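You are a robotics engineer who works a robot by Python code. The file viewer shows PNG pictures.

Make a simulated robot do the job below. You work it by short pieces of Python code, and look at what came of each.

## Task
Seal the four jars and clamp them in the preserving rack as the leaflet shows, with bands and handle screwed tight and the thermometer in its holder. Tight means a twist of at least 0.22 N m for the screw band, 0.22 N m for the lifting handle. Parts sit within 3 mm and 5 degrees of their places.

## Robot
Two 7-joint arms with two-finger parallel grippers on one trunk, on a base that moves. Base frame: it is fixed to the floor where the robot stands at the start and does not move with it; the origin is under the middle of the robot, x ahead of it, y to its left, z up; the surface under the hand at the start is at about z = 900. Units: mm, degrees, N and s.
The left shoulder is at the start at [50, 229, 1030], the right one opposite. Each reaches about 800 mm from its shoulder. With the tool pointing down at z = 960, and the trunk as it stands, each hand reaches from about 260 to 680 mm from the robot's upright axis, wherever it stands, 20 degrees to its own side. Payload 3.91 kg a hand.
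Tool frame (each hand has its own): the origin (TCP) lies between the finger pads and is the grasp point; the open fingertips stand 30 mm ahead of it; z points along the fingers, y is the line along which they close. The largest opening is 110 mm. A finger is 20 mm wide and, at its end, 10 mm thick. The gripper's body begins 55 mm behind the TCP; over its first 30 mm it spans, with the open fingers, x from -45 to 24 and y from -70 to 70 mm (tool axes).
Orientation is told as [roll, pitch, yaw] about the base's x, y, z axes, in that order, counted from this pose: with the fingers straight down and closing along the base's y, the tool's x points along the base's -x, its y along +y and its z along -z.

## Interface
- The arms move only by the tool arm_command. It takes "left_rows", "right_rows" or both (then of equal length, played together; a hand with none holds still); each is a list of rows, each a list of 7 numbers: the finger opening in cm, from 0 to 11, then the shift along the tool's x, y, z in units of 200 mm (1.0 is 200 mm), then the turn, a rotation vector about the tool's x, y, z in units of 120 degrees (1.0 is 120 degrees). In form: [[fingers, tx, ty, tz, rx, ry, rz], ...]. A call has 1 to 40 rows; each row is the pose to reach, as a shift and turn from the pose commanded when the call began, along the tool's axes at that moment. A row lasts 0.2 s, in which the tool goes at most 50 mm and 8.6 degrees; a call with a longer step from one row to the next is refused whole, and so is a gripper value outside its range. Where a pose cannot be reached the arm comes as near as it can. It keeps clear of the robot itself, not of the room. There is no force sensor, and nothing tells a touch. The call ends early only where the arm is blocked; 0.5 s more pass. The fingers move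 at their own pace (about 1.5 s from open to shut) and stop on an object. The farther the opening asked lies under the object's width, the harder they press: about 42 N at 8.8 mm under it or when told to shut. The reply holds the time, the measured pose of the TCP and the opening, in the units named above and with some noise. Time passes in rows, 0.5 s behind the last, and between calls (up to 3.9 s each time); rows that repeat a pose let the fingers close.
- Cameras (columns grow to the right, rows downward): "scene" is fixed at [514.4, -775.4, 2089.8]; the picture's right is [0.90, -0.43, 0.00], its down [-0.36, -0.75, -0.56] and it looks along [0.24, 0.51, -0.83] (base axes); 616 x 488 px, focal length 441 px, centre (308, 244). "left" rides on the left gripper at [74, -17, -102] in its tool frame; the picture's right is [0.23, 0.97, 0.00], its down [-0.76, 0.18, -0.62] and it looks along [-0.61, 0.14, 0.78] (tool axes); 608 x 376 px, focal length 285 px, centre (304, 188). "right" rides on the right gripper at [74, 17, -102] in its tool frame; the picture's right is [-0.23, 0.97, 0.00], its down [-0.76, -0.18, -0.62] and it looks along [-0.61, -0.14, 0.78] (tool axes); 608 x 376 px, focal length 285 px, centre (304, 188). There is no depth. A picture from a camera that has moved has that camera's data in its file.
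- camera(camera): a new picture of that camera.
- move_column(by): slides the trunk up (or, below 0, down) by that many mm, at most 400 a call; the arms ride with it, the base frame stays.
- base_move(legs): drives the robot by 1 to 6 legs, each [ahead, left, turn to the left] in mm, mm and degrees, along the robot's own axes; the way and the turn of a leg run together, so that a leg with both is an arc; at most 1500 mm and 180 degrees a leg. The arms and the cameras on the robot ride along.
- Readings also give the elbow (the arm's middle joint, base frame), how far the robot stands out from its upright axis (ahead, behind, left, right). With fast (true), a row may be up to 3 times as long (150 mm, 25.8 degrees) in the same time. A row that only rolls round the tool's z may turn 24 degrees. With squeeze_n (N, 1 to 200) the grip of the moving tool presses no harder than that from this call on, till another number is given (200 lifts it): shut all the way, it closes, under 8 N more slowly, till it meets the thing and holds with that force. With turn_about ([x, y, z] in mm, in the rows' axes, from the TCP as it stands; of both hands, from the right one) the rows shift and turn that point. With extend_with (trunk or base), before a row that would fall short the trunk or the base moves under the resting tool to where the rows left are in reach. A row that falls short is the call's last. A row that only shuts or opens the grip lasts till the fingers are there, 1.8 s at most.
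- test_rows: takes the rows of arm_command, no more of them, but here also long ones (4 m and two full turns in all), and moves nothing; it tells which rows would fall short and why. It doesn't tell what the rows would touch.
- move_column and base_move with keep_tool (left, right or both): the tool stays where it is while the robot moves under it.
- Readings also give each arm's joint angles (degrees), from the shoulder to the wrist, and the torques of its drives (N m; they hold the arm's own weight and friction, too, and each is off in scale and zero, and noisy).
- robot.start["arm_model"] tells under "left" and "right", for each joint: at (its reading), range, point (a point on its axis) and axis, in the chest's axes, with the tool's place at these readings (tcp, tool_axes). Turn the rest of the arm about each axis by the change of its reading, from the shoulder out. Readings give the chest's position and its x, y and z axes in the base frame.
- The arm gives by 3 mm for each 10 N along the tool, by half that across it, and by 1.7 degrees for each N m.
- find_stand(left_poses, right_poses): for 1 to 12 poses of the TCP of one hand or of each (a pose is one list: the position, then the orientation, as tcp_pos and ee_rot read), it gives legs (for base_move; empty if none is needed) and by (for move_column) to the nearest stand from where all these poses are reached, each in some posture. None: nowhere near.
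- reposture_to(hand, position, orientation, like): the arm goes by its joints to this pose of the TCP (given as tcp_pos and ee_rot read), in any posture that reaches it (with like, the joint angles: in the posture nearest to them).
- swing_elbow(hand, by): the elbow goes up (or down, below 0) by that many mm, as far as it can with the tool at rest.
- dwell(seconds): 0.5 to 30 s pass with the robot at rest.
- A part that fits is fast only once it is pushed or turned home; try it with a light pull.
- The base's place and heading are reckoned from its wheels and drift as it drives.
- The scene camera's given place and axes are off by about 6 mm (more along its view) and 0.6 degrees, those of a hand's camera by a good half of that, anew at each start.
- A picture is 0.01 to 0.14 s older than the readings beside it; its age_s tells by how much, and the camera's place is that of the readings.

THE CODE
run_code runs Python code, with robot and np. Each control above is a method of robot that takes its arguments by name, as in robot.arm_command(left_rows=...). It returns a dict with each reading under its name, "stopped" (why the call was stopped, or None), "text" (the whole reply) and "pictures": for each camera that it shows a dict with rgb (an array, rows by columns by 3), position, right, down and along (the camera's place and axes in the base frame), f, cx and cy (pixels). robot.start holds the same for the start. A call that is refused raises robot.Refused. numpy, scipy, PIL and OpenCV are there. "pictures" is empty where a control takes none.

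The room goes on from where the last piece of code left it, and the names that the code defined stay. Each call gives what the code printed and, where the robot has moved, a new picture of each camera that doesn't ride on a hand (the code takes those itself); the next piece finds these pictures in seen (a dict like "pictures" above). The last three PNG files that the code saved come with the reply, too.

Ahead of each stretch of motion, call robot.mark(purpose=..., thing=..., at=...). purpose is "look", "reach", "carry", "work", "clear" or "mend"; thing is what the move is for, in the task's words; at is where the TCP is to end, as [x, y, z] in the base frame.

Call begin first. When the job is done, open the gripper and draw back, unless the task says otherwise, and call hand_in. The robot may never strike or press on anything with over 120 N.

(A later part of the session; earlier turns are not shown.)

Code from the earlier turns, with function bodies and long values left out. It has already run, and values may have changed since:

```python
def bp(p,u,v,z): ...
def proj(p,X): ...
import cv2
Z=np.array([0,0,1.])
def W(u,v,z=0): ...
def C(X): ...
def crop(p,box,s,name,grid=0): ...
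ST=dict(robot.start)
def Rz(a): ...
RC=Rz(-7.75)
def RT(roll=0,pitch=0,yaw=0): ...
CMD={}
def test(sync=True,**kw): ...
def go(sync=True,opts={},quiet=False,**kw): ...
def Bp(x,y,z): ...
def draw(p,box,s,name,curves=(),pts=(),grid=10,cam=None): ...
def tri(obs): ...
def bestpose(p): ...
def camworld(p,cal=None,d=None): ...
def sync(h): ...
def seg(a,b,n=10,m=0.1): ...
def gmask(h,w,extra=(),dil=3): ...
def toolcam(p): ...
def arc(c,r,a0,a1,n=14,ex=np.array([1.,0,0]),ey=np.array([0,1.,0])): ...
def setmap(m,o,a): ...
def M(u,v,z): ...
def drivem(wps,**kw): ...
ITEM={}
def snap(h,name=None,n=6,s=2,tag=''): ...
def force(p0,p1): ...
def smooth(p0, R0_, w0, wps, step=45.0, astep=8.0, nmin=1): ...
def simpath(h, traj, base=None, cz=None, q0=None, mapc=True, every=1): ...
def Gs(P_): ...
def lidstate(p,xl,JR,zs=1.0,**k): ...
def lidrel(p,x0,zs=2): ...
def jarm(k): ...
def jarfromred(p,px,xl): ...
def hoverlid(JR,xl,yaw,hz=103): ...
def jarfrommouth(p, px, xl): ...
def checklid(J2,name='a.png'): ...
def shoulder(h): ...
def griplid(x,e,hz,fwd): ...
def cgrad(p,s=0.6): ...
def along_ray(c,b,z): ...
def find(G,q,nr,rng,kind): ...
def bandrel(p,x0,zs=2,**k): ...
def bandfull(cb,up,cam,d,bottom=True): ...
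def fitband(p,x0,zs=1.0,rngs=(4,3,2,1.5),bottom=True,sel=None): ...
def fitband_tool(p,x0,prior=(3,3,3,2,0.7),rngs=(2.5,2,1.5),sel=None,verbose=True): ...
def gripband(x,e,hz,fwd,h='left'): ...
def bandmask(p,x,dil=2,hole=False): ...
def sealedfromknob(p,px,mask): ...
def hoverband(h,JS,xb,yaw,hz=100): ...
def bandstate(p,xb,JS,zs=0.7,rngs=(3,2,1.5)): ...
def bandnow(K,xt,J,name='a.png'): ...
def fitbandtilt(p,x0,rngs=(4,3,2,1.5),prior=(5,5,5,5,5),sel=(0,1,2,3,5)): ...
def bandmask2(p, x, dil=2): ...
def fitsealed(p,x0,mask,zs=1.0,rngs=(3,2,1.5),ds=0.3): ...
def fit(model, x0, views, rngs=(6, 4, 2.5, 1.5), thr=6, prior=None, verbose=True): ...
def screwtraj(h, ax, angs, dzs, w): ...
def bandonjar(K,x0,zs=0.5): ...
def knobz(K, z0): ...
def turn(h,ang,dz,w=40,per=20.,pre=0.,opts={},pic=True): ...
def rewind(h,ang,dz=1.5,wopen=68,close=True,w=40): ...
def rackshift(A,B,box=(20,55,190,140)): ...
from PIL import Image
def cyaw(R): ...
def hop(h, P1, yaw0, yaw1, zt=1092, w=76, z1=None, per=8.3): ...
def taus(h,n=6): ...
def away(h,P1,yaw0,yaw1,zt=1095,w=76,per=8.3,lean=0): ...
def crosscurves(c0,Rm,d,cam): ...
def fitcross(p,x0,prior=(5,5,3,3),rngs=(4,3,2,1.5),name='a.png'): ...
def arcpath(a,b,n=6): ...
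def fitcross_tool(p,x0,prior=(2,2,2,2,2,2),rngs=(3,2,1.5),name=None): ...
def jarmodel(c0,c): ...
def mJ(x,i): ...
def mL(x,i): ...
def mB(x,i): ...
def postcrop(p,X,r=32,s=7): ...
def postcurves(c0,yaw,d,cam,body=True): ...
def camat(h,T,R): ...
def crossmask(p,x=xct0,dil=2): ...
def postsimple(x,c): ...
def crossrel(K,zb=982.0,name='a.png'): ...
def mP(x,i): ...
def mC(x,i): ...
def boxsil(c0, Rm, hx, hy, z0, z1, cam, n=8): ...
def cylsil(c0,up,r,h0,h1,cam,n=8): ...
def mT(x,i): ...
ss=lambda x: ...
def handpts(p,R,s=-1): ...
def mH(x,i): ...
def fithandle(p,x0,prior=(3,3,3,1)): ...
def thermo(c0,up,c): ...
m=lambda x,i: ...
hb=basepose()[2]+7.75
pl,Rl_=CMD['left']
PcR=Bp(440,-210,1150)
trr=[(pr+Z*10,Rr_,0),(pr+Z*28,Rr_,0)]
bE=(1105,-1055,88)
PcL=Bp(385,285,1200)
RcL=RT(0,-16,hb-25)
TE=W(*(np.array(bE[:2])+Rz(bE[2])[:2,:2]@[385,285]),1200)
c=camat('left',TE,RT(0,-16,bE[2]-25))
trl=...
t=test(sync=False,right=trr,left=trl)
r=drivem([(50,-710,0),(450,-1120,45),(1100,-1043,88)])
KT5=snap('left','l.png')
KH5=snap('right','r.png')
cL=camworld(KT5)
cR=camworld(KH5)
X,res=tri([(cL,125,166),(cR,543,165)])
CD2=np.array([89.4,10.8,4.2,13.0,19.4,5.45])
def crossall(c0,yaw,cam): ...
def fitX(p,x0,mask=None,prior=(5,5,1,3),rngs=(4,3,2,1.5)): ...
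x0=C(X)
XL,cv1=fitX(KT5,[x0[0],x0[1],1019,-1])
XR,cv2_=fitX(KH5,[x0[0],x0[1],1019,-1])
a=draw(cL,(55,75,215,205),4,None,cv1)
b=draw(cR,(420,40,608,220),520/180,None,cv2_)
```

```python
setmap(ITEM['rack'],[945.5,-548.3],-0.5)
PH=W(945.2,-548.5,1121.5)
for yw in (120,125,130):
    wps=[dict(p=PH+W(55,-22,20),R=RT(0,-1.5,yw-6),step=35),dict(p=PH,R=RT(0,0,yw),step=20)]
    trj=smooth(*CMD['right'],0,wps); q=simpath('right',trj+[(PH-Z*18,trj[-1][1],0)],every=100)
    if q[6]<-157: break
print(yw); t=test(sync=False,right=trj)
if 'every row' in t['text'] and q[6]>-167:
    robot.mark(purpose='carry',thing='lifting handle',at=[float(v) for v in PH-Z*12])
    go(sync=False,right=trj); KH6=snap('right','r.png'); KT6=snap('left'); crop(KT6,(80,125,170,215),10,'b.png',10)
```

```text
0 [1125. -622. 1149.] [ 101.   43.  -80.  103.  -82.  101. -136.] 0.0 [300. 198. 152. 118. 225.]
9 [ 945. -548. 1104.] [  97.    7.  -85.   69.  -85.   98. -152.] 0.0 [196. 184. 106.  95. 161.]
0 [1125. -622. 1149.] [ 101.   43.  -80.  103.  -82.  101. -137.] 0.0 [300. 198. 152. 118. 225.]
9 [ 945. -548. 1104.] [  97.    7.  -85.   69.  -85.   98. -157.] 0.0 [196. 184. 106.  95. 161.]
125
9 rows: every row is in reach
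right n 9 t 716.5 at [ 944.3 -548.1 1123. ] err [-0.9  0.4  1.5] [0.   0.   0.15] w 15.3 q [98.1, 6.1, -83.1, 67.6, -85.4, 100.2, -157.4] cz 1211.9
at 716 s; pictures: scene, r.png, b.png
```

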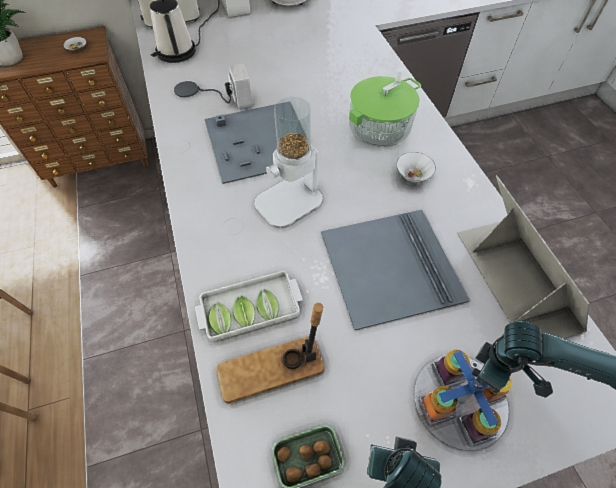

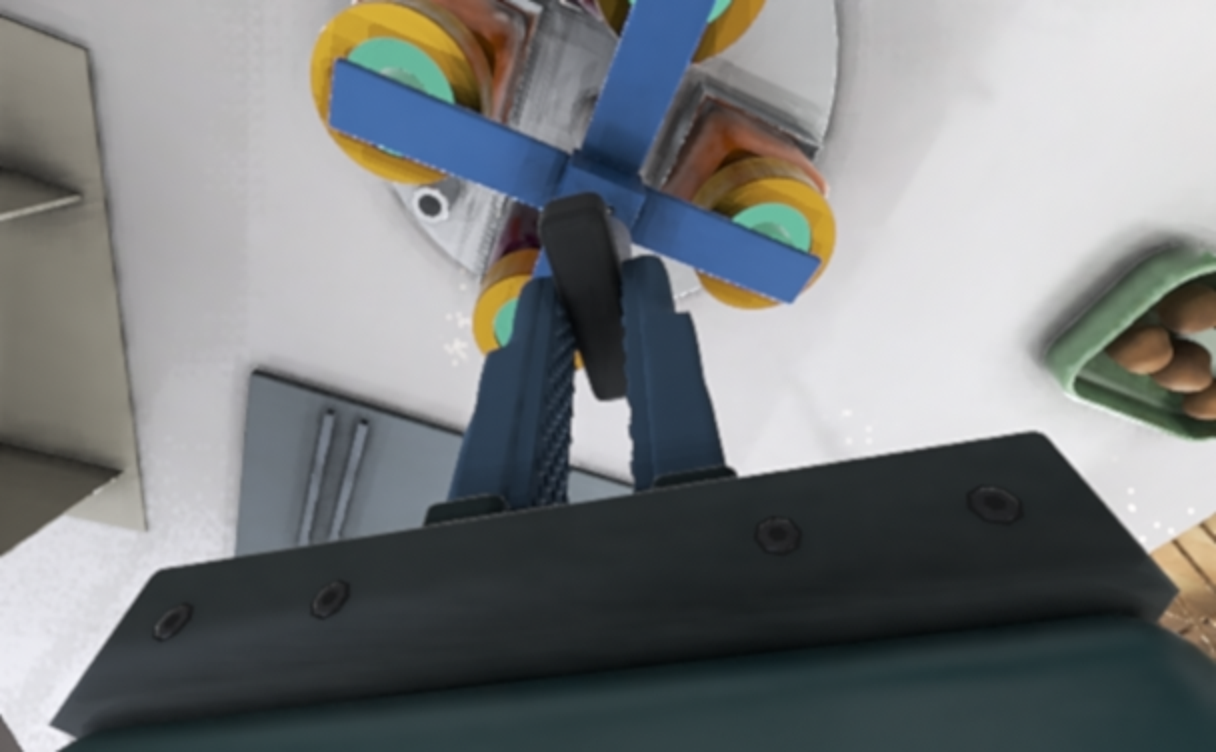

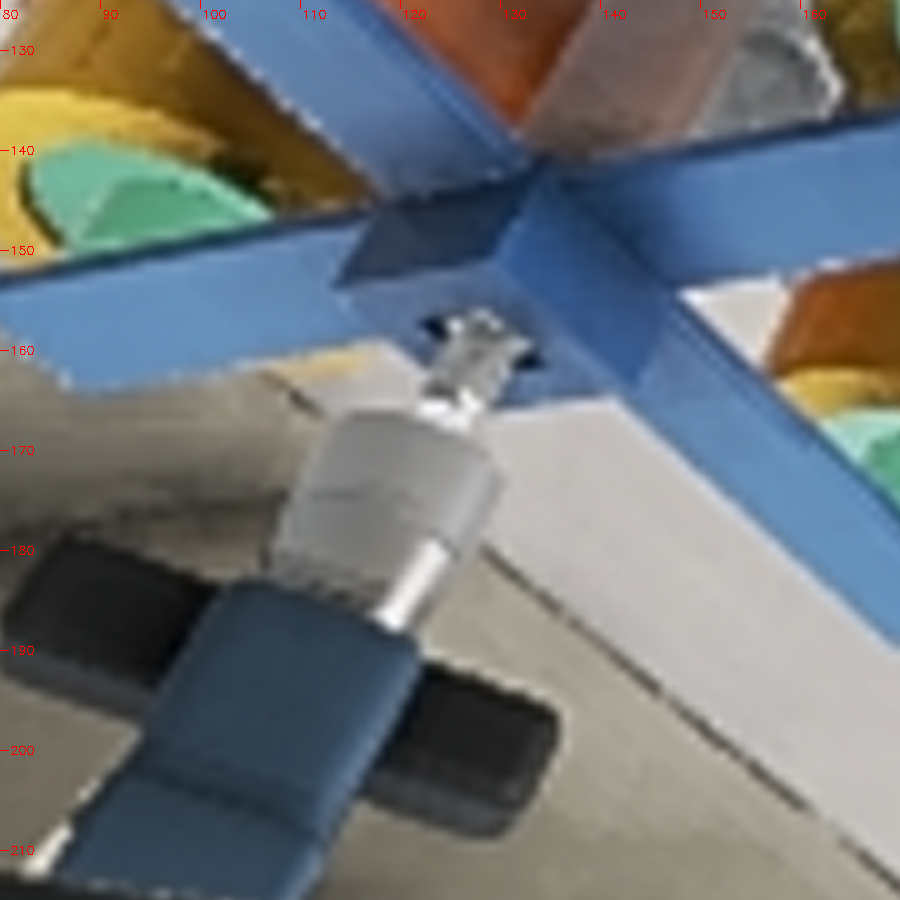

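```python
def handlemask(p,dil=2):
    c=toolcam(p); m=np.zeros((376,608),np.uint8)
    for P in ([[i*28,j*7.7,k] for i in(1,-1) for j in(1,-1) for k in(18,34)],[[10.5*np.cos(a),10.5*np.sin(a),k] for a in np.arange(0,6.28,0.3) for k in(33,64)]):
        cv2.fillConvexPoly(m,cv2.convexHull(np.round(proj(c,np.array(P,float))-0.5).astype(np.int32)),1)
    return cv2.dilate(m,np.ones((2*dil+1,2*dil+1),np.uint8))>0
def postintool(K,x0,name=None):
    x,cv=fitX(K,x0,handlemask(K),rngs=(3,2,1.5)); T,R=bestpose(K); print('cross underside in tool',(R.T@(W(*x[:3])-T)).round(2),'stud top',(R.T@(W(*x[:3])+Z*32.2-T)).round(2))
    if name: draw(camworld(K),(150,0,430,190),4,name,cv)
    return x
XR2=postintool(KH6,XR,'a.png')
def hubside(KT,XL,z0,name='b.png'):
    c=camworld(KT); G=cgrad(KT); mk=np.zeros((376,608),np.uint8); cv2.circle(mk,(114,186),24,1,-1)
    XL2,cv=fitX(KT,XL,mk>0,rngs=(2,1.5))
    ex=c['position']-W(*XL2[:3]); ex[2]=0; ex/=np.linalg.norm(ex); ey=np.cross(Z,ex)
    def m(x,i):
        c0=W(XL2[0],XL2[1],x[1])+ey*x[0]
        return cylsil(c0,Z,x[2],3,24,c,12)+[(arc(c0+Z*0.7,x[2]-0.5,-60,60,12,ex,ey),'edge'),(seg(c0+ey*27.4+Z*32,c0+ey*27.4+Z*43,5),'edge'),(seg(c0-ey*27.4+Z*32,c0-ey*27.4+Z*43,5),'edge')][:1]
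    x=fit(m,[0,z0,9.8],[(c,G,gmask('left',KT['w'],[],0))],rngs=(3,2,1.5),thr=6,prior=[3,3,1]); print('across',x[0].round(2),'dir',C(ey).round(2),'hub bottom over cross underside',(x[1]-XL2[2]).round(2))
    if name: draw(c,(80,125,170,215),10,name,cv+[P for P,k in m(x,0)])
    return XL2,x
XL2,xs=hubside(KT6,XL,1060)
```

```text
fit [ 946.07 -547.69 1022.24   -0.66] n 91 of 160 med 0.29 inl 0.84
cross underside in tool [  0.42  -1.95 100.84] stud top [ 0.41 -1.94 68.64]
fit [ 947.38 -547.94 1021.82   -0.91] n 149 of 160 med 0.26 inl 0.95
fit [   1.01 1059.14    8.73] n 33 of 36 med 0.26 inl 0.85
across 1.01 dir [ 0.53 -0.85  0.  ] hub bottom over cross underside 37.32
at 716 s; pictures: a.png, b.png
```

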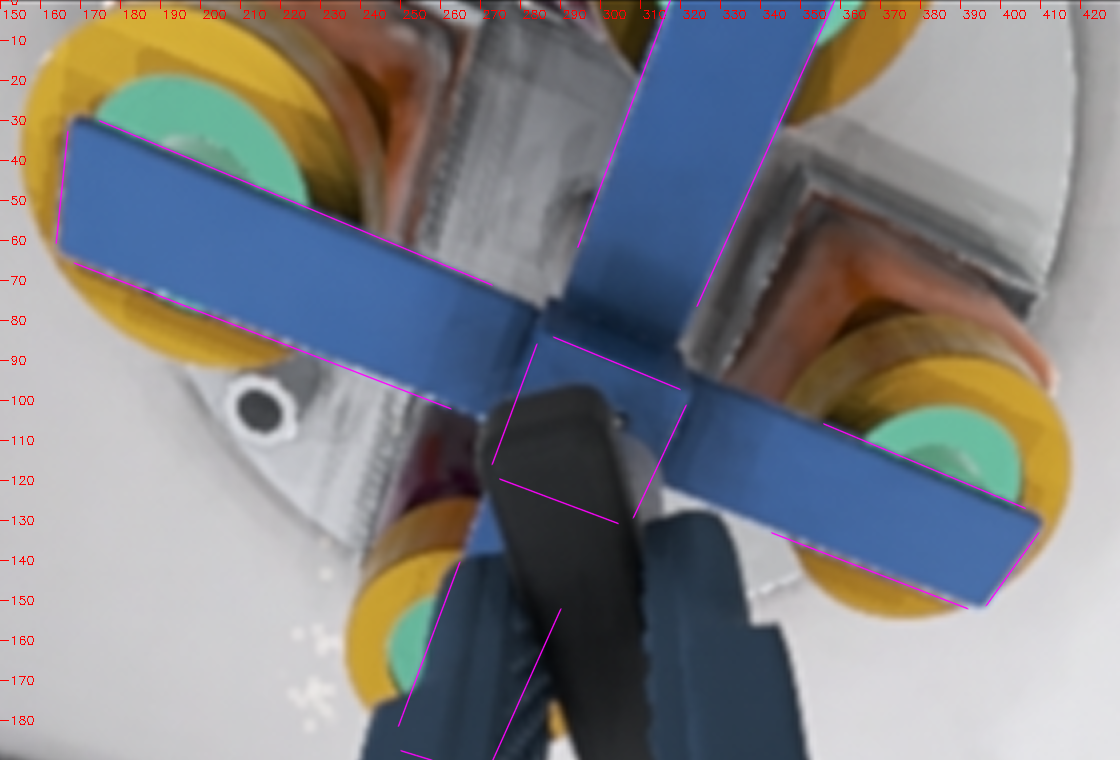

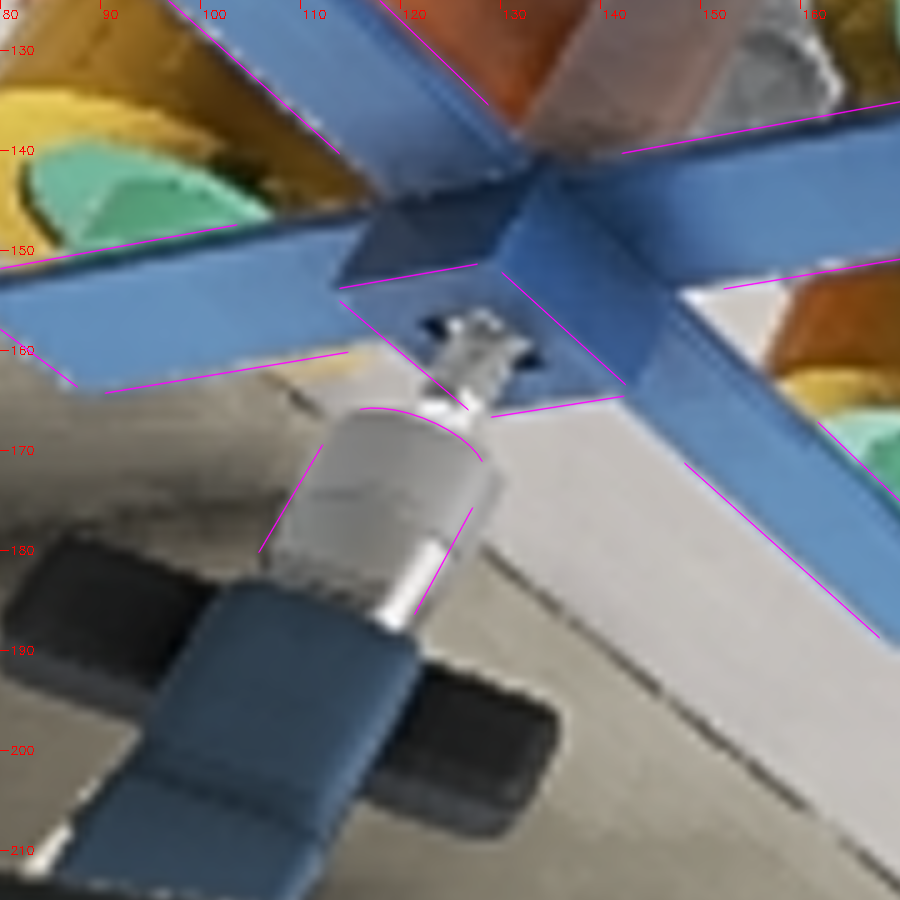

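```python
c=camworld(KT6); G=cgrad(KT6); ex=c['position']-W(*XL2[:3]); ex[2]=0; ex/=np.linalg.norm(ex); ey=np.cross(Z,ex)
def m(x,i):
    c0=W(XL2[0],XL2[1],x[1])+ey*x[0]
    return cylsil(c0,Z,x[2],3,24,c,12)+[(arc(c0+Z*0.7,x[2]-0.5,-60,60,12,ex,ey),'edge')]
x=fit(m,[0,1059.3,9.5],[(c,G,gmask('left',KT6['w'],[],0))],rngs=(1,1),thr=4,prior=[3,3,1])
mb=lambda y,i:boxsil(W(XL2[0],XL2[1],y[1])+ey*y[0],RC@Rz(125),y[2],6.6,0,13.8,c)
y=fit(mb,[0,1089.5,26.8],[(c,G,gmask('left',KT6['w'],[],0))],rngs=(2,1.5),thr=8,prior=[3,3,1])
a=draw(c,(75,150,145,215),10,None,[P for P,k in m(x,0)+mb(y,0)])
ct=toolcam(KH5); up=np.array([0,0,-1.])
cv=[P for P,k in cylsil(np.array([0.1,0,63.]),up,x[2],0,28,ct)]+[arc(np.array([0.1,0,63.]),x[2],0,360,40,np.array([1.,0,0]),np.array([0,1.,0]))]+[P for P,k in boxsil(np.array([0.1,0,33.]),np.diag([-1.,1,-1]),26.8,7,0,13.8,ct)]
b=draw(ct,(255,85,335,215),5,None,cv); Image.fromarray(np.hstack([a,b])).save('a.png')
```

```text
fit [  -0.28 1059.53    9.73] n 27 of 36 med 0.23 inl 1.0
fit [  -0.44 1089.86   27.18] n 39 of 96 med 0.17 inl 0.87
at 716 s; pictures: a.png
```

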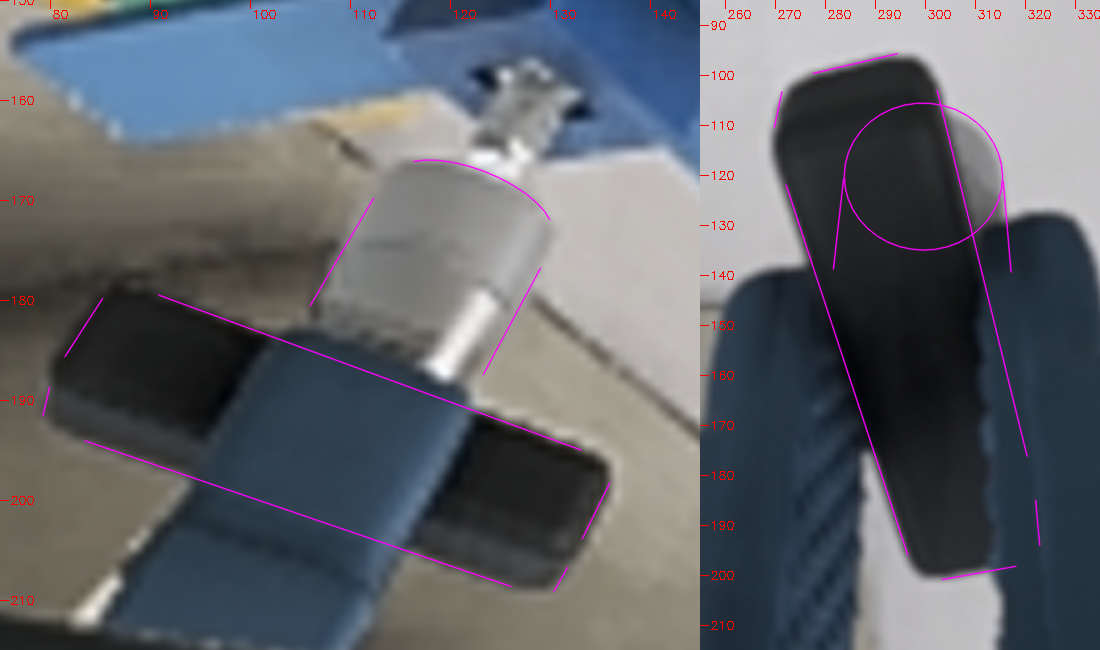

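```python
p0,R0c=CMD['right']
go(sync=False,right=[dict(p=p0+R0c@np.array([0.35,-1.95,3.0]),n=2)])
KH7=snap('right'); KT7=snap('left'); XR3=postintool(KH7,XR2)
def hubside(KT,XL,z0,a0=0,name='b.png'):
    c=camworld(KT); G=cgrad(KT); mk=np.zeros((376,608),np.uint8); cv2.circle(mk,(118,178),24,1,-1)
    XL2,cv=fitX(KT,XL,mk>0,rngs=(2,1.5))
    ex=c['position']-W(*XL2[:3]); ex[2]=0; ex/=np.linalg.norm(ex); ey=np.cross(Z,ex)
    def m(x,i):
        c0=W(XL2[0],XL2[1],XL2[2]+x[1])+ey*x[0]
        return cylsil(c0,Z,9.7,3,24,c,12)+[(arc(c0+Z*0.7,9.2,-60,60,12,ex,ey),'edge')]+boxsil(c0+Z*30.3,RC@Rz(cyaw(CMD['right'][1])),27.2,6.6,0,13.8,c)
    x=fit(m,[a0,z0],[(c,G,gmask('left',KT['w'],[],0))],rngs=(2,1.5,1),thr=6,prior=[3,3]); print('across',x[0].round(2),'hub bottom over cross underside',x[1].round(2))
    if name: draw(c,(80,125,170,215),10,name,cv+[P for P,k in m(x,0)])
    return XL2,x
XL3,xs=hubside(KT7,XL2,34)
```

```text
right n 2 t 717.1 at [ 945.7 -547.7 1118.2] err [-1.3 -0.  -0.3] [0.08 0.06 0.05] w 15.3 q [97.7, 6.4, -83.3, 67.7, -85.7, 99.8, -157.6] cz 1211.9
fit [ 945.38 -548.53 1021.61   -0.66] n 92 of 160 med 0.24 inl 0.8
cross underside in tool [ 0.48  1.   96.81] stud top [ 0.44  0.99 64.61]
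fit [ 945.94 -547.73 1022.15   -0.69] n 134 of 160 med 0.24 inl 0.94
fit [-0.12 35.77] n 67 of 132 med 0.22 inl 0.99
across -0.12 hub bottom over cross underside 35.77
at 717 s; pictures: scene, b.png
```

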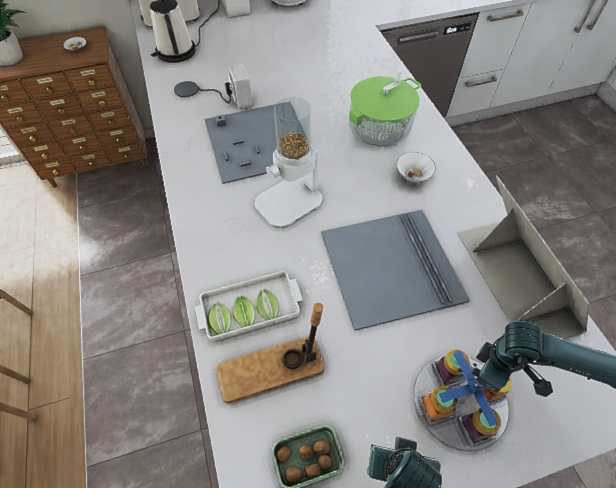

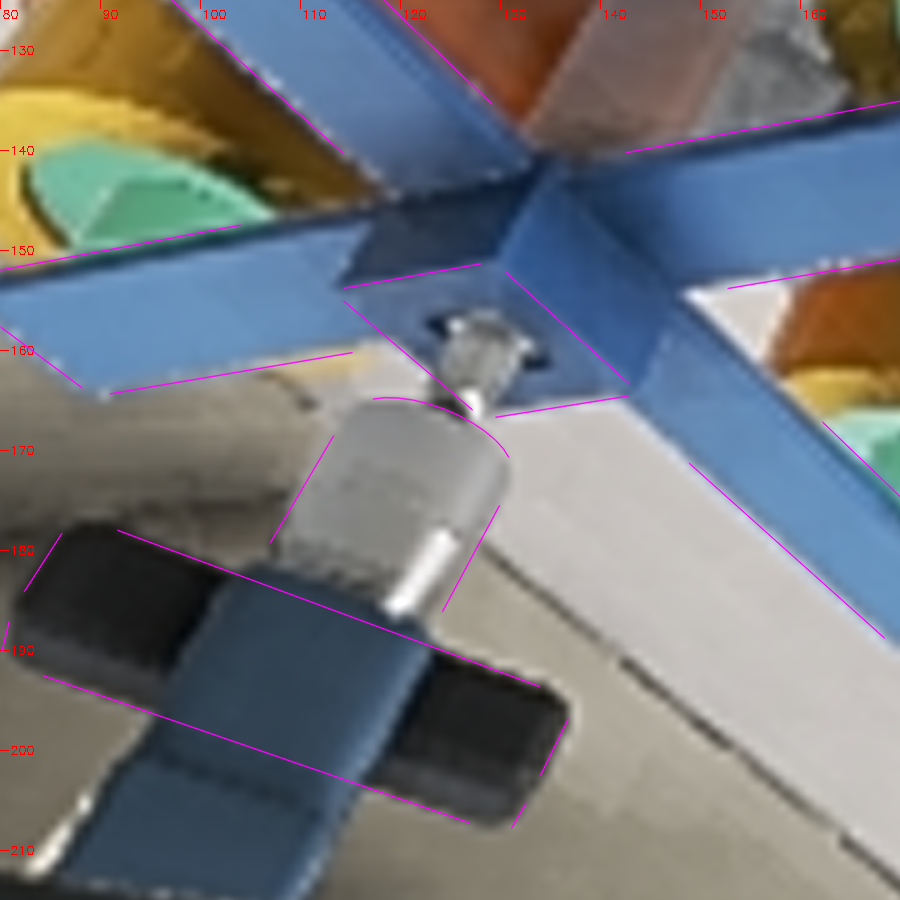

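```python
p0,R0c=CMD['right']
go(sync=False,right=[dict(p=p0+R0c@np.array([0.3,0.75,0.8]),n=1),dict(p=p0+R0c@np.array([0.3,0.75,8.5]),n=3)])
KH8=snap('right'); KT8=snap('left'); XR4=postintool(KH8,XR3); print(force(KH7,KH8))
XL4,xs=hubside(KT8,XL3,27.5)
```

```text
right n 4 t 718.1 at [ 947.4 -546.8 1114.9] err [0.8 1.5 4.9] [0.11 0.2  0.15] w 15.3 q [97.3, 6.6, -83.5, 68.1, -86.1, 99.3, -157.5] cz 1212.1
fit [ 946.16 -548.01 1022.67   -0.66] n 89 of 160 med 0.29 inl 0.85
cross underside in tool [ 0.46  1.22 92.66] stud top [ 0.34  1.22 60.46]
[ 1.  -0.9  8.6]
fit [ 945.44 -548.17 1021.9    -0.69] n 133 of 160 med 0.25 inl 0.93
fit [-0.2  28.48] n 47 of 132 med 0.18 inl 0.98
across -0.2 hub bottom over cross underside 28.48
at 718 s; pictures: scene, b.png
```

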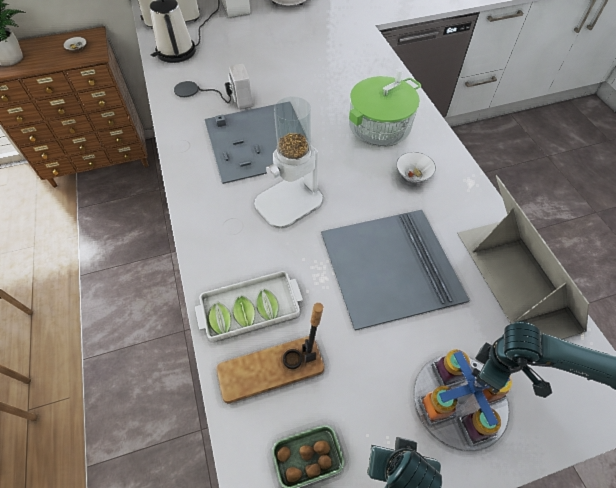

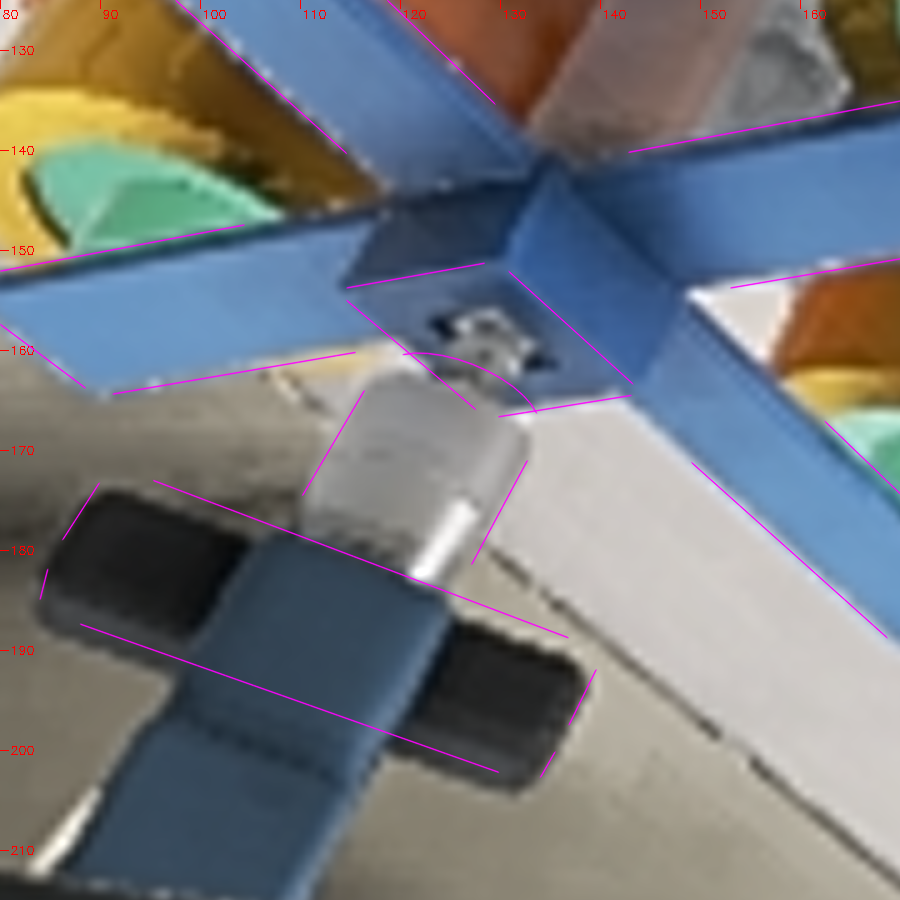

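```python
robot.mark(purpose='work',thing='lifting handle',at=[float(v) for v in CMD['right'][0]-Z*6])
KH9=turn('right',180,0,w=0,opts=dict(squeeze_n=40)); KT9=snap('left'); XR5=postintool(KH9,XR4,'a.png'); print(force(KH7,KH9))
XL5,xs=hubside(KT9,XL4,29)
```

```text
q7 22.3 tau [16.02  1.37  4.31 -1.01 -0.55  0.12  0.11] z 1109.5 err [-0.8  0.6 -0.5] [-0.31  0.18 -0.25] w 15.3 t 720.4
fit [ 945.55 -548.84 1022.89   -1.22] n 86 of 160 med 0.41 inl 0.78
cross underside in tool [-0.08 -0.42 87.03] stud top [-0.2  -0.6  54.83]
[-1.1 -3.5  0.4]
fit [ 946.19 -547.67 1022.31   -0.68] n 133 of 160 med 0.21 inl 0.95
fit [-0.54 25.69] n 73 of 132 med 0.18 inl 1.0
across -0.54 hub bottom over cross underside 25.69
at 720 s; pictures: scene, a.png, b.png
```

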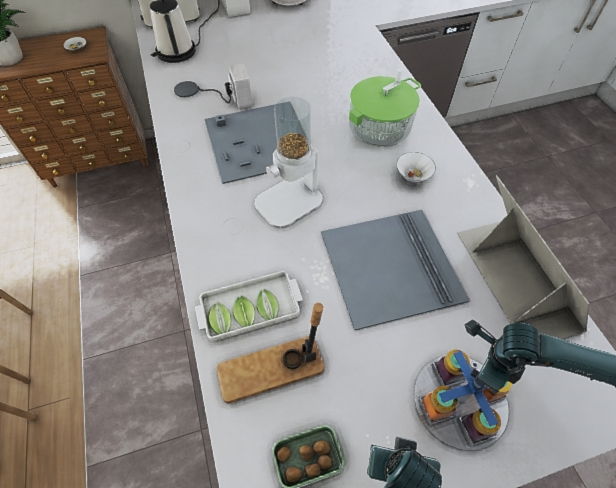

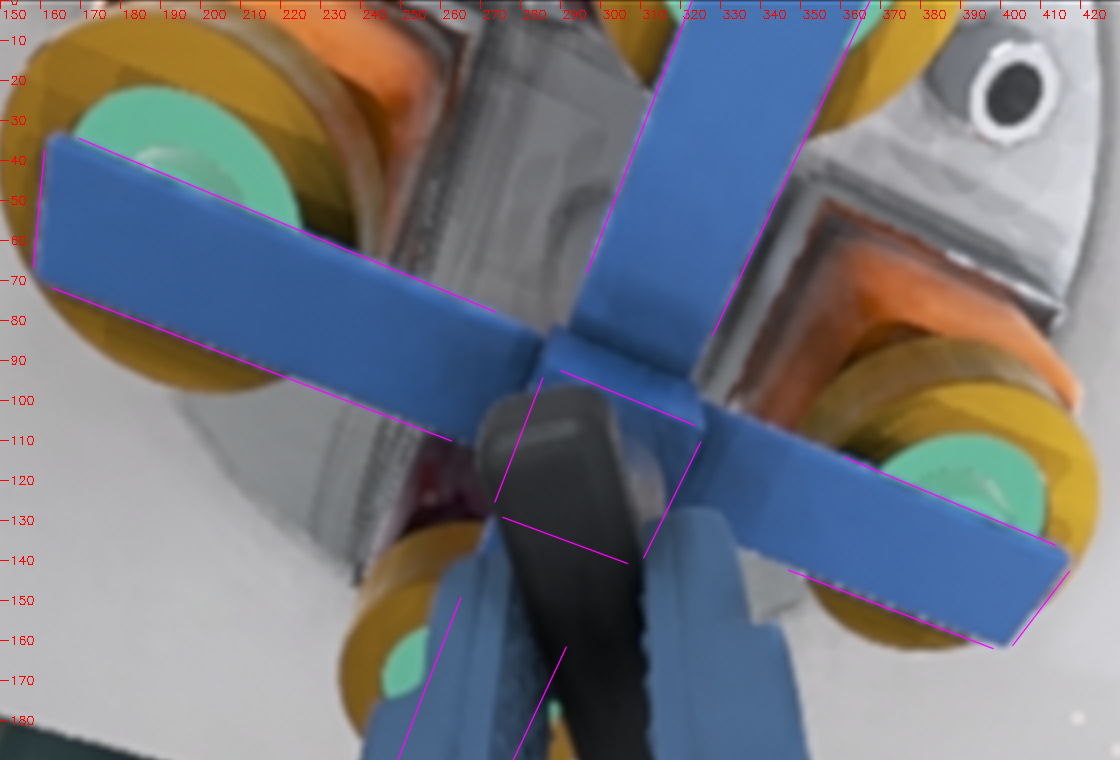

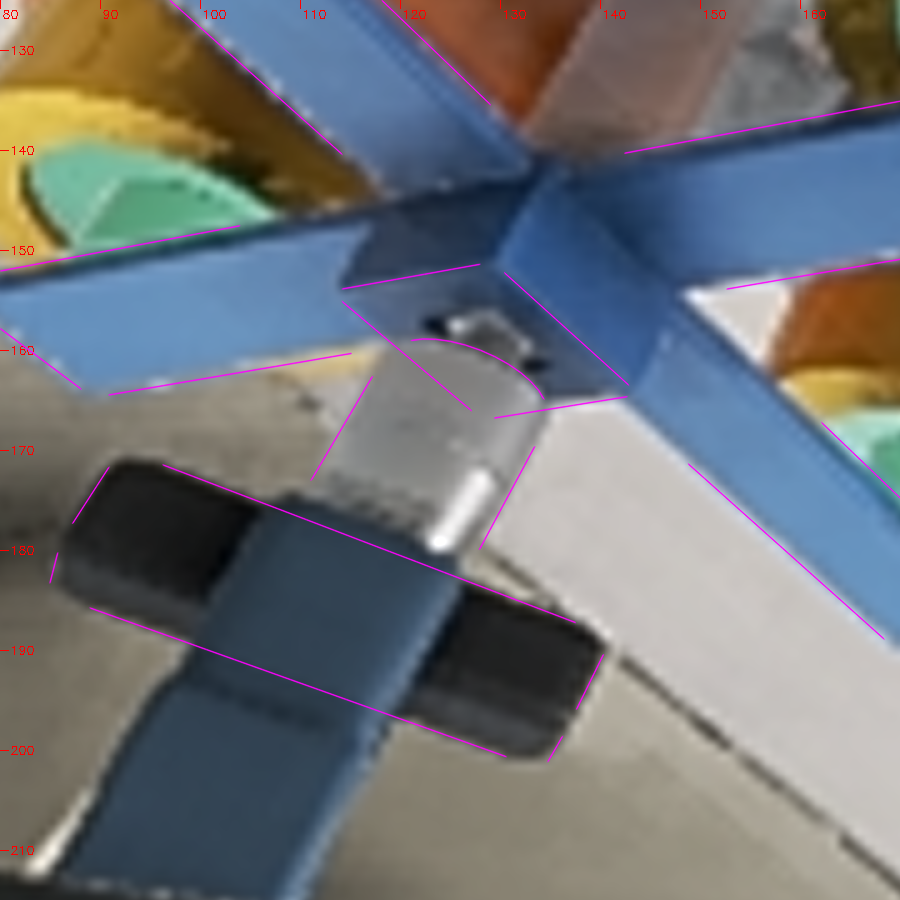

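```python
KH10=turn('right',142,-1.6,w=0,pre=-3); KT10=snap('left'); XR6=postintool(KH10,XR5); print(force(KH7,KH10))
XL6,xs=hubside(KT10,XL5,23.5)
```

```text
q7 163.4 tau [14.54  2.38  2.01 -1.98 -0.51  0.92  0.04] z 1107.4 err [-0.8 -0.1  2. ] [0.27 0.1  0.05] w 15.3 t 722.5
fit [ 945.61 -549.49 1022.09   -2.  ] n 88 of 160 med 0.27 inl 0.81
cross underside in tool [ 0.55  0.5  85.3 ] stud top [ 0.44  0.4  53.1 ]
[-4.5 -4.1  4.1]
fit [ 944.99 -548.99 1021.69   -0.8 ] n 131 of 160 med 0.24 inl 0.97
fit [-0.2  22.62] n 65 of 132 med 0.25 inl 0.95
across -0.2 hub bottom over cross underside 22.62
at 723 s; pictures: scene, b.png
```

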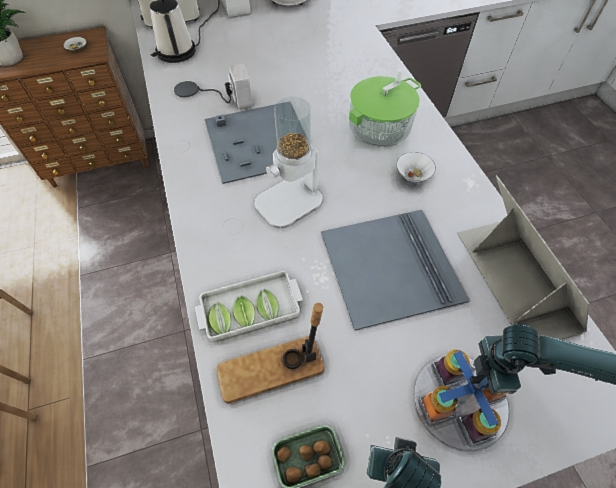

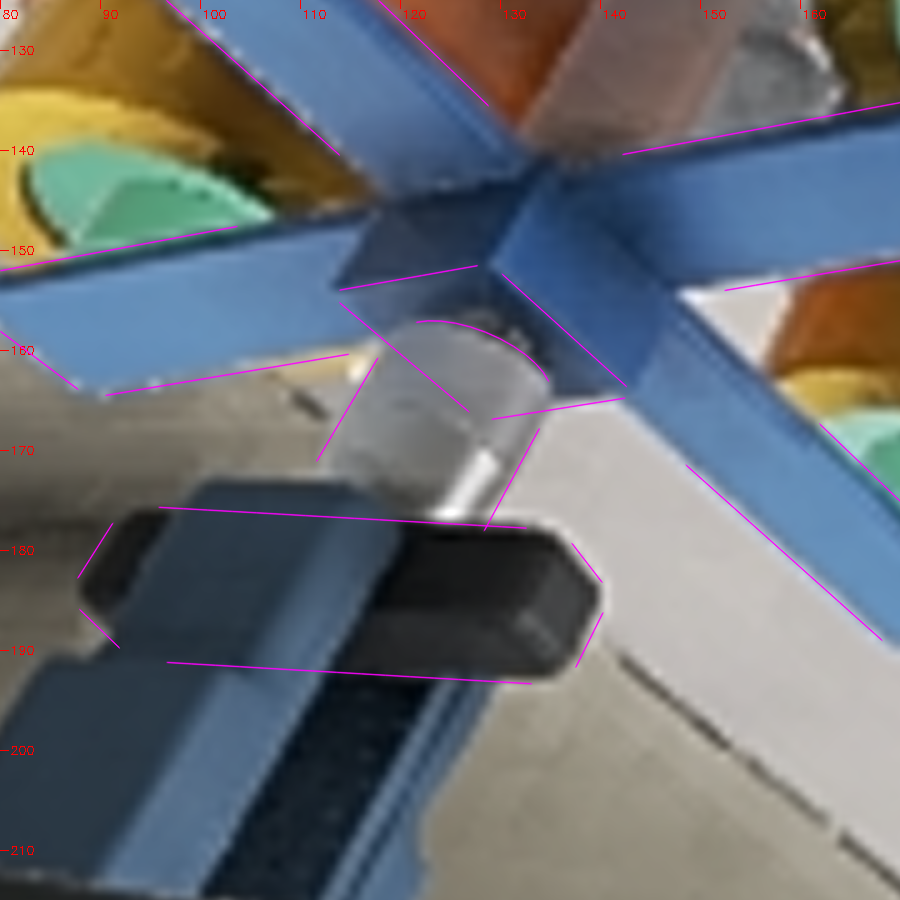

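```python
p0,R0c=CMD['right']; n=12
tr=[(p0,R0c,70)]+screwtraj('right',p0,-np.arange(1,n+1)/n*270,np.full(n,2.0),70)
go(sync=False,right=tr[:1]); 
if ST['right_width']>66:
    go(sync=False,right=tr[1:])
    KH11=snap('right','r.png'); KT11=snap('left'); crop(KT11,(70,125,170,215),9,'b.png',10)
    c=camworld(KH11); m=lambda x,i:boxsil(W(x[0],x[1],x[3]),RC@Rz(x[2]),27.1,6.7,0,13.8,c)
    T,R=bestpose(KH11); x=fit(m,[C(T)[0],C(T)[1],cyaw(R)+90,T[2]-33],[(c,cgrad(KH11),gmask('right',KH11['w'],[],1))],rngs=(4,3,2,1.5),thr=8,prior=[3,3,3,1])
    print('bar in tool',(R.T@(W(x[0],x[1],x[3])-T)).round(2),'yaw rel',x[2]-cyaw(R)); draw(c,(220,70,380,200),6,'a.png',[P for P,k in m(x,0)])
```

```text
right n 1 t 723.7 at [ 946.8 -548.7 1104.2] err [ 0.3 -0.4 -1.2] [ 0.22  0.04 -0.15] w 69.6 q [105.0, 6.9, -97.2, 69.0, -74.3, 90.3, 163.7] cz 1209.7
Traceback (most recent call last):
  File "code326", line 5, in <module>
    go(sync=False,right=tr[1:])
    ~~^^^^^^^^^^^^^^^^^^^^^^^^^
  File "code12", line 42, in go
    r=upd(robot.arm_command(**{h+'_rows':torows(*S[h],T[h][i:i+40]) for h in T},**opts))
          ~~~~~~~~~~~~~~~~~^^^^^^^^^^^^^^^^^^^^^^^^^^^^^^^^^^^^^^^^^^^^^^^^^^^^^^^^^^^^
Refused: row 1 steps farther than a row can; nothing moved
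at 724 s; pictures: scene
```

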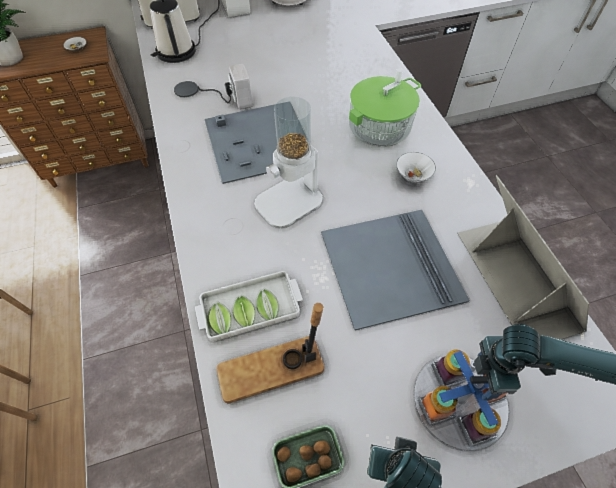

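```python
p0,R0c=CMD['right']; n=12; a=np.arange(1,n+1)/n
go(sync=False,right=screwtraj('right',p0,-a*270,a*2.0,70))
KH11=snap('right','r.png'); KT11=snap('left'); crop(KT11,(70,125,170,215),9,'b.png',10)
c=camworld(KH11); m=lambda x,i:boxsil(W(x[0],x[1],x[3]),RC@Rz(x[2]),27.1,6.7,0,13.8,c)
T,R=bestpose(KH11); x=fit(m,[C(T)[0],C(T)[1],cyaw(R)+90,T[2]-33],[(c,cgrad(KH11),gmask('right',KH11['w'],[],1))],rngs=(4,3,2,1.5),thr=8,prior=[3,3,3,1])
print('bar in tool',(R.T@(W(x[0],x[1],x[3])-T)).round(2),'yaw rel',x[2]-cyaw(R)); draw(c,(220,70,380,200),6,'a.png',[P for P,k in m(x,0)]);
```

```text
right n 12 t 726.7 at [ 947.5 -547.8 1106.6] err [ 1.   0.5 -0.8] [-0.07  0.12 -0.05] w 69.6 q [97.9, 6.9, -85.8, 68.5, -84.4, 97.7, -105.3] cz 1212.5
fit [ 945.66 -547.99  163.35 1073.68] n 48 of 96 med 0.14 inl 0.92
bar in tool [ 0.2   1.38 33.52] yaw rel 90.40121826918342
at 727 s; pictures: scene, r.png, b.png, a.png
```

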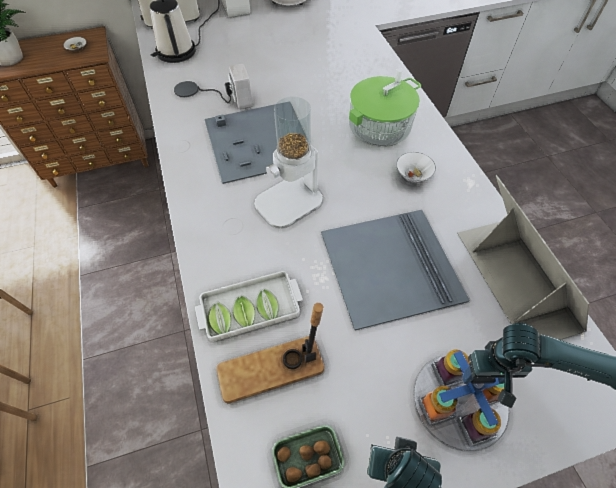

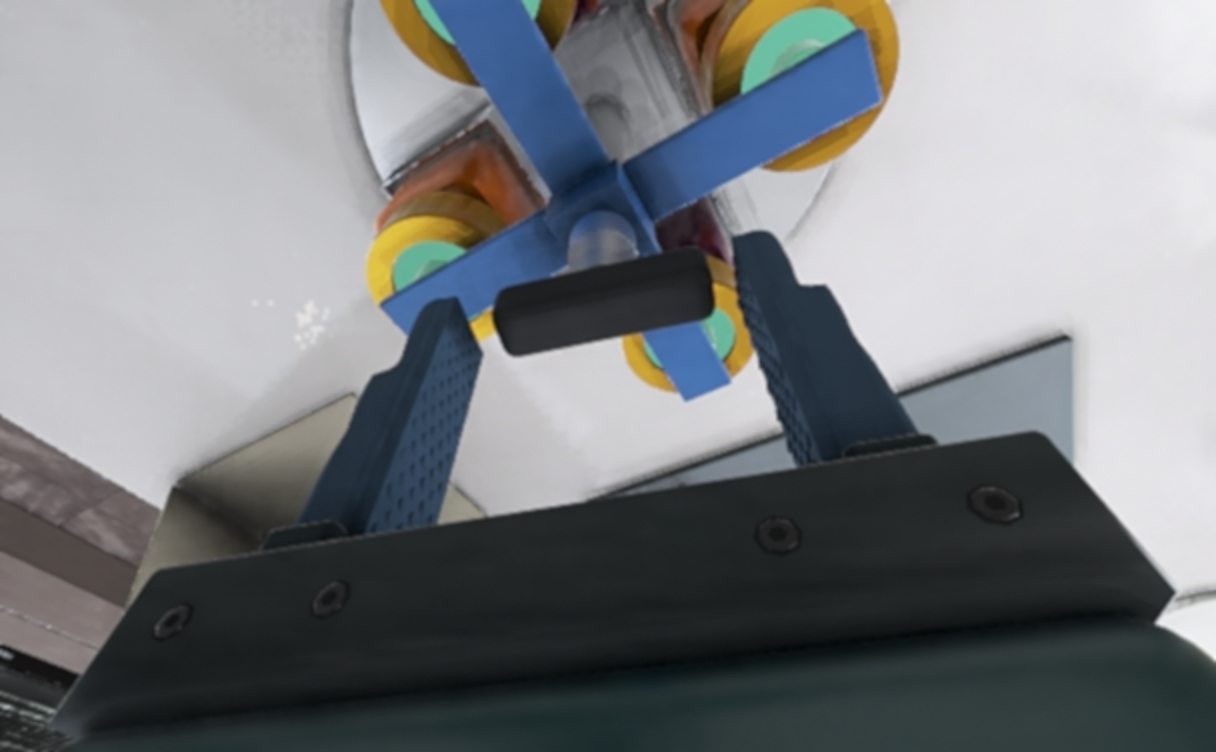

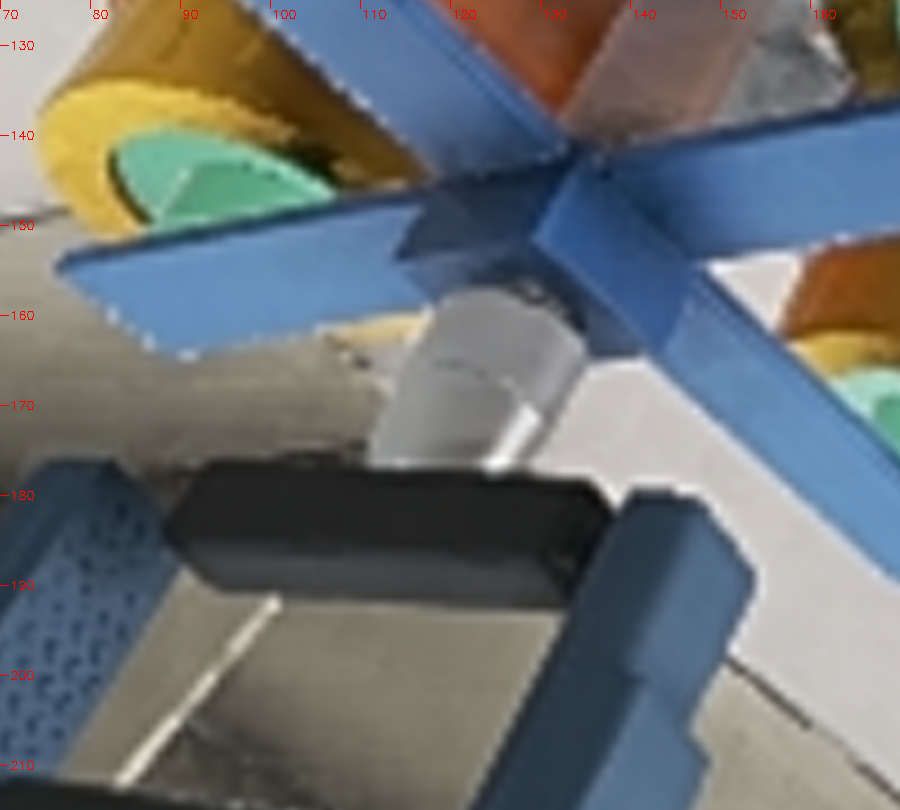

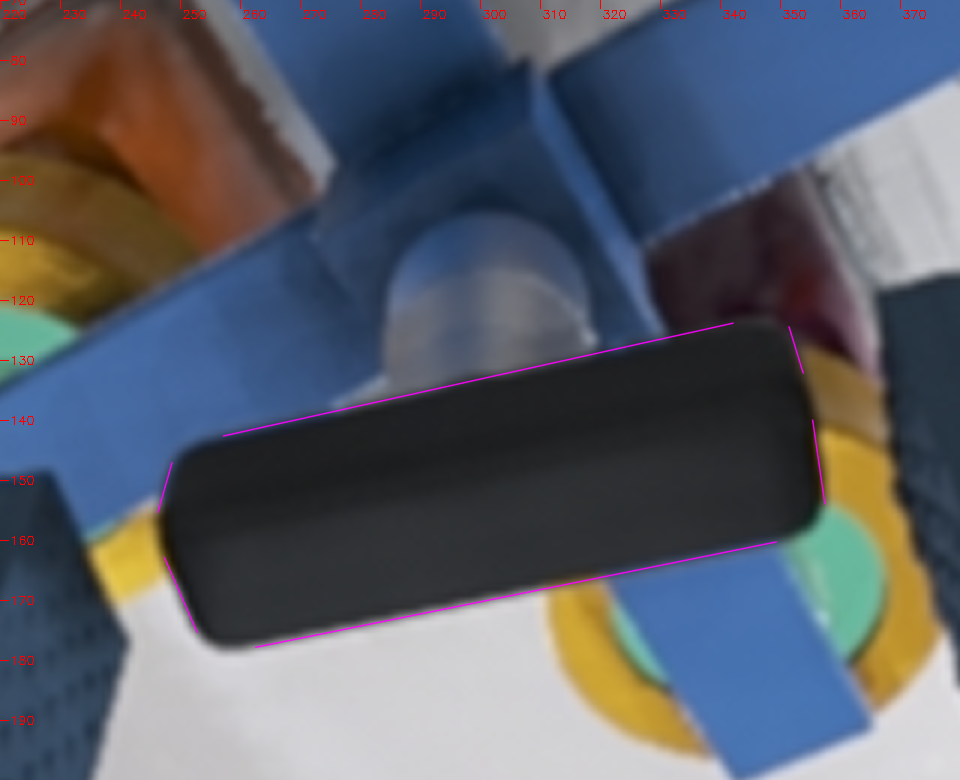

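```python
p0,R0c=CMD['right']
go(sync=False,opts=dict(squeeze_n=30),right=[dict(p=p0+R0c@np.array([0.2,1.0,6]),w=62,n=1),dict(w=30,n=3)])
KH12=snap('right'); KT12=snap('left'); XR7=postintool(KH12,XR6); XL7,xs=hubside(KT12,XL6,22.6,name=None) if False else (XL6,None)
def hubz(KT,XL,z0,yaw,name='b.png'):
    c=camworld(KT); G=cgrad(KT); mk=np.zeros((376,608),np.uint8); cv2.circle(mk,(118,182),30,1,-1)
    XL2,cv=fitX(KT,XL,mk>0,rngs=(2,1.5))
    ex=c['position']-W(*XL2[:3]); ex[2]=0; ex/=np.linalg.norm(ex); ey=np.cross(Z,ex)
    def m(x,i):
        c0=W(XL2[0],XL2[1],XL2[2]+x[1])+ey*x[0]
        return cylsil(c0,Z,9.7,2,10,c,8)+[(arc(c0+Z*0.7,9.2,-70,70,20,ex,ey),'edge')]
    x=fit(m,[-0.3,z0],[(c,G,gmask('left',KT['w'],[],0))],rngs=(1.5,1,1),thr=6,prior=[0.5,3]); print('hub bottom over cross underside',x[1].round(2))
    if name: draw(c,(80,125,170,215),10,name,cv+[P for P,k in m(x,0)])
    return x[1]
z12=hubz(KT12,XL6,22.6,0,None)
KH13=turn('right',110,-1.3,w=30,pre=-1); KT13=snap('left'); XR8=postintool(KH13,XR7); z13=hubz(KT13,XL6,z12-1.4,0)
```

```text
right n 4 t 728.0 at [ 944.6 -546.7 1101.1] err [-1.   1.5 -0.3] [-0.16  0.15  0.15] w 54.9 q [97.4, 6.7, -86.1, 68.4, -84.7, 97.1, -105.4] cz 1212.5
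fit [ 944.93 -548.33 1022.29   -0.73] n 90 of 160 med 0.24 inl 0.8
cross underside in tool [ 0.7  -0.13 79.95] stud top [ 0.79 -0.1  47.75]
fit [ 945.87 -548.86 1021.09   -0.76] n 126 of 160 med 0.23 inl 0.94
fit [-0.18 22.68] n 35 of 36 med 0.1 inl 1.0
hub bottom over cross underside 22.68
q7 4.8 tau [14.33 -0.24  3.88 -0.71 -0.26 -0.62  0.13] z 1100.1 err [-0.3  0.1  1. ] [-0.    0.14 -0.15] w 54.9 t 729.9
fit [ 945.49 -548.86 1022.28   -0.86] n 61 of 160 med 0.34 inl 0.84
cross underside in tool [ 0.62 -0.11 78.65] stud top [ 0.63 -0.15 46.45]
fit [ 945.42 -548.89 1021.91   -0.72] n 125 of 160 med 0.24 inl 0.96
fit [-0.29 22.33] n 32 of 36 med 0.14 inl 1.0
hub bottom over cross underside 22.33
at 730 s; pictures: scene, b.png
```

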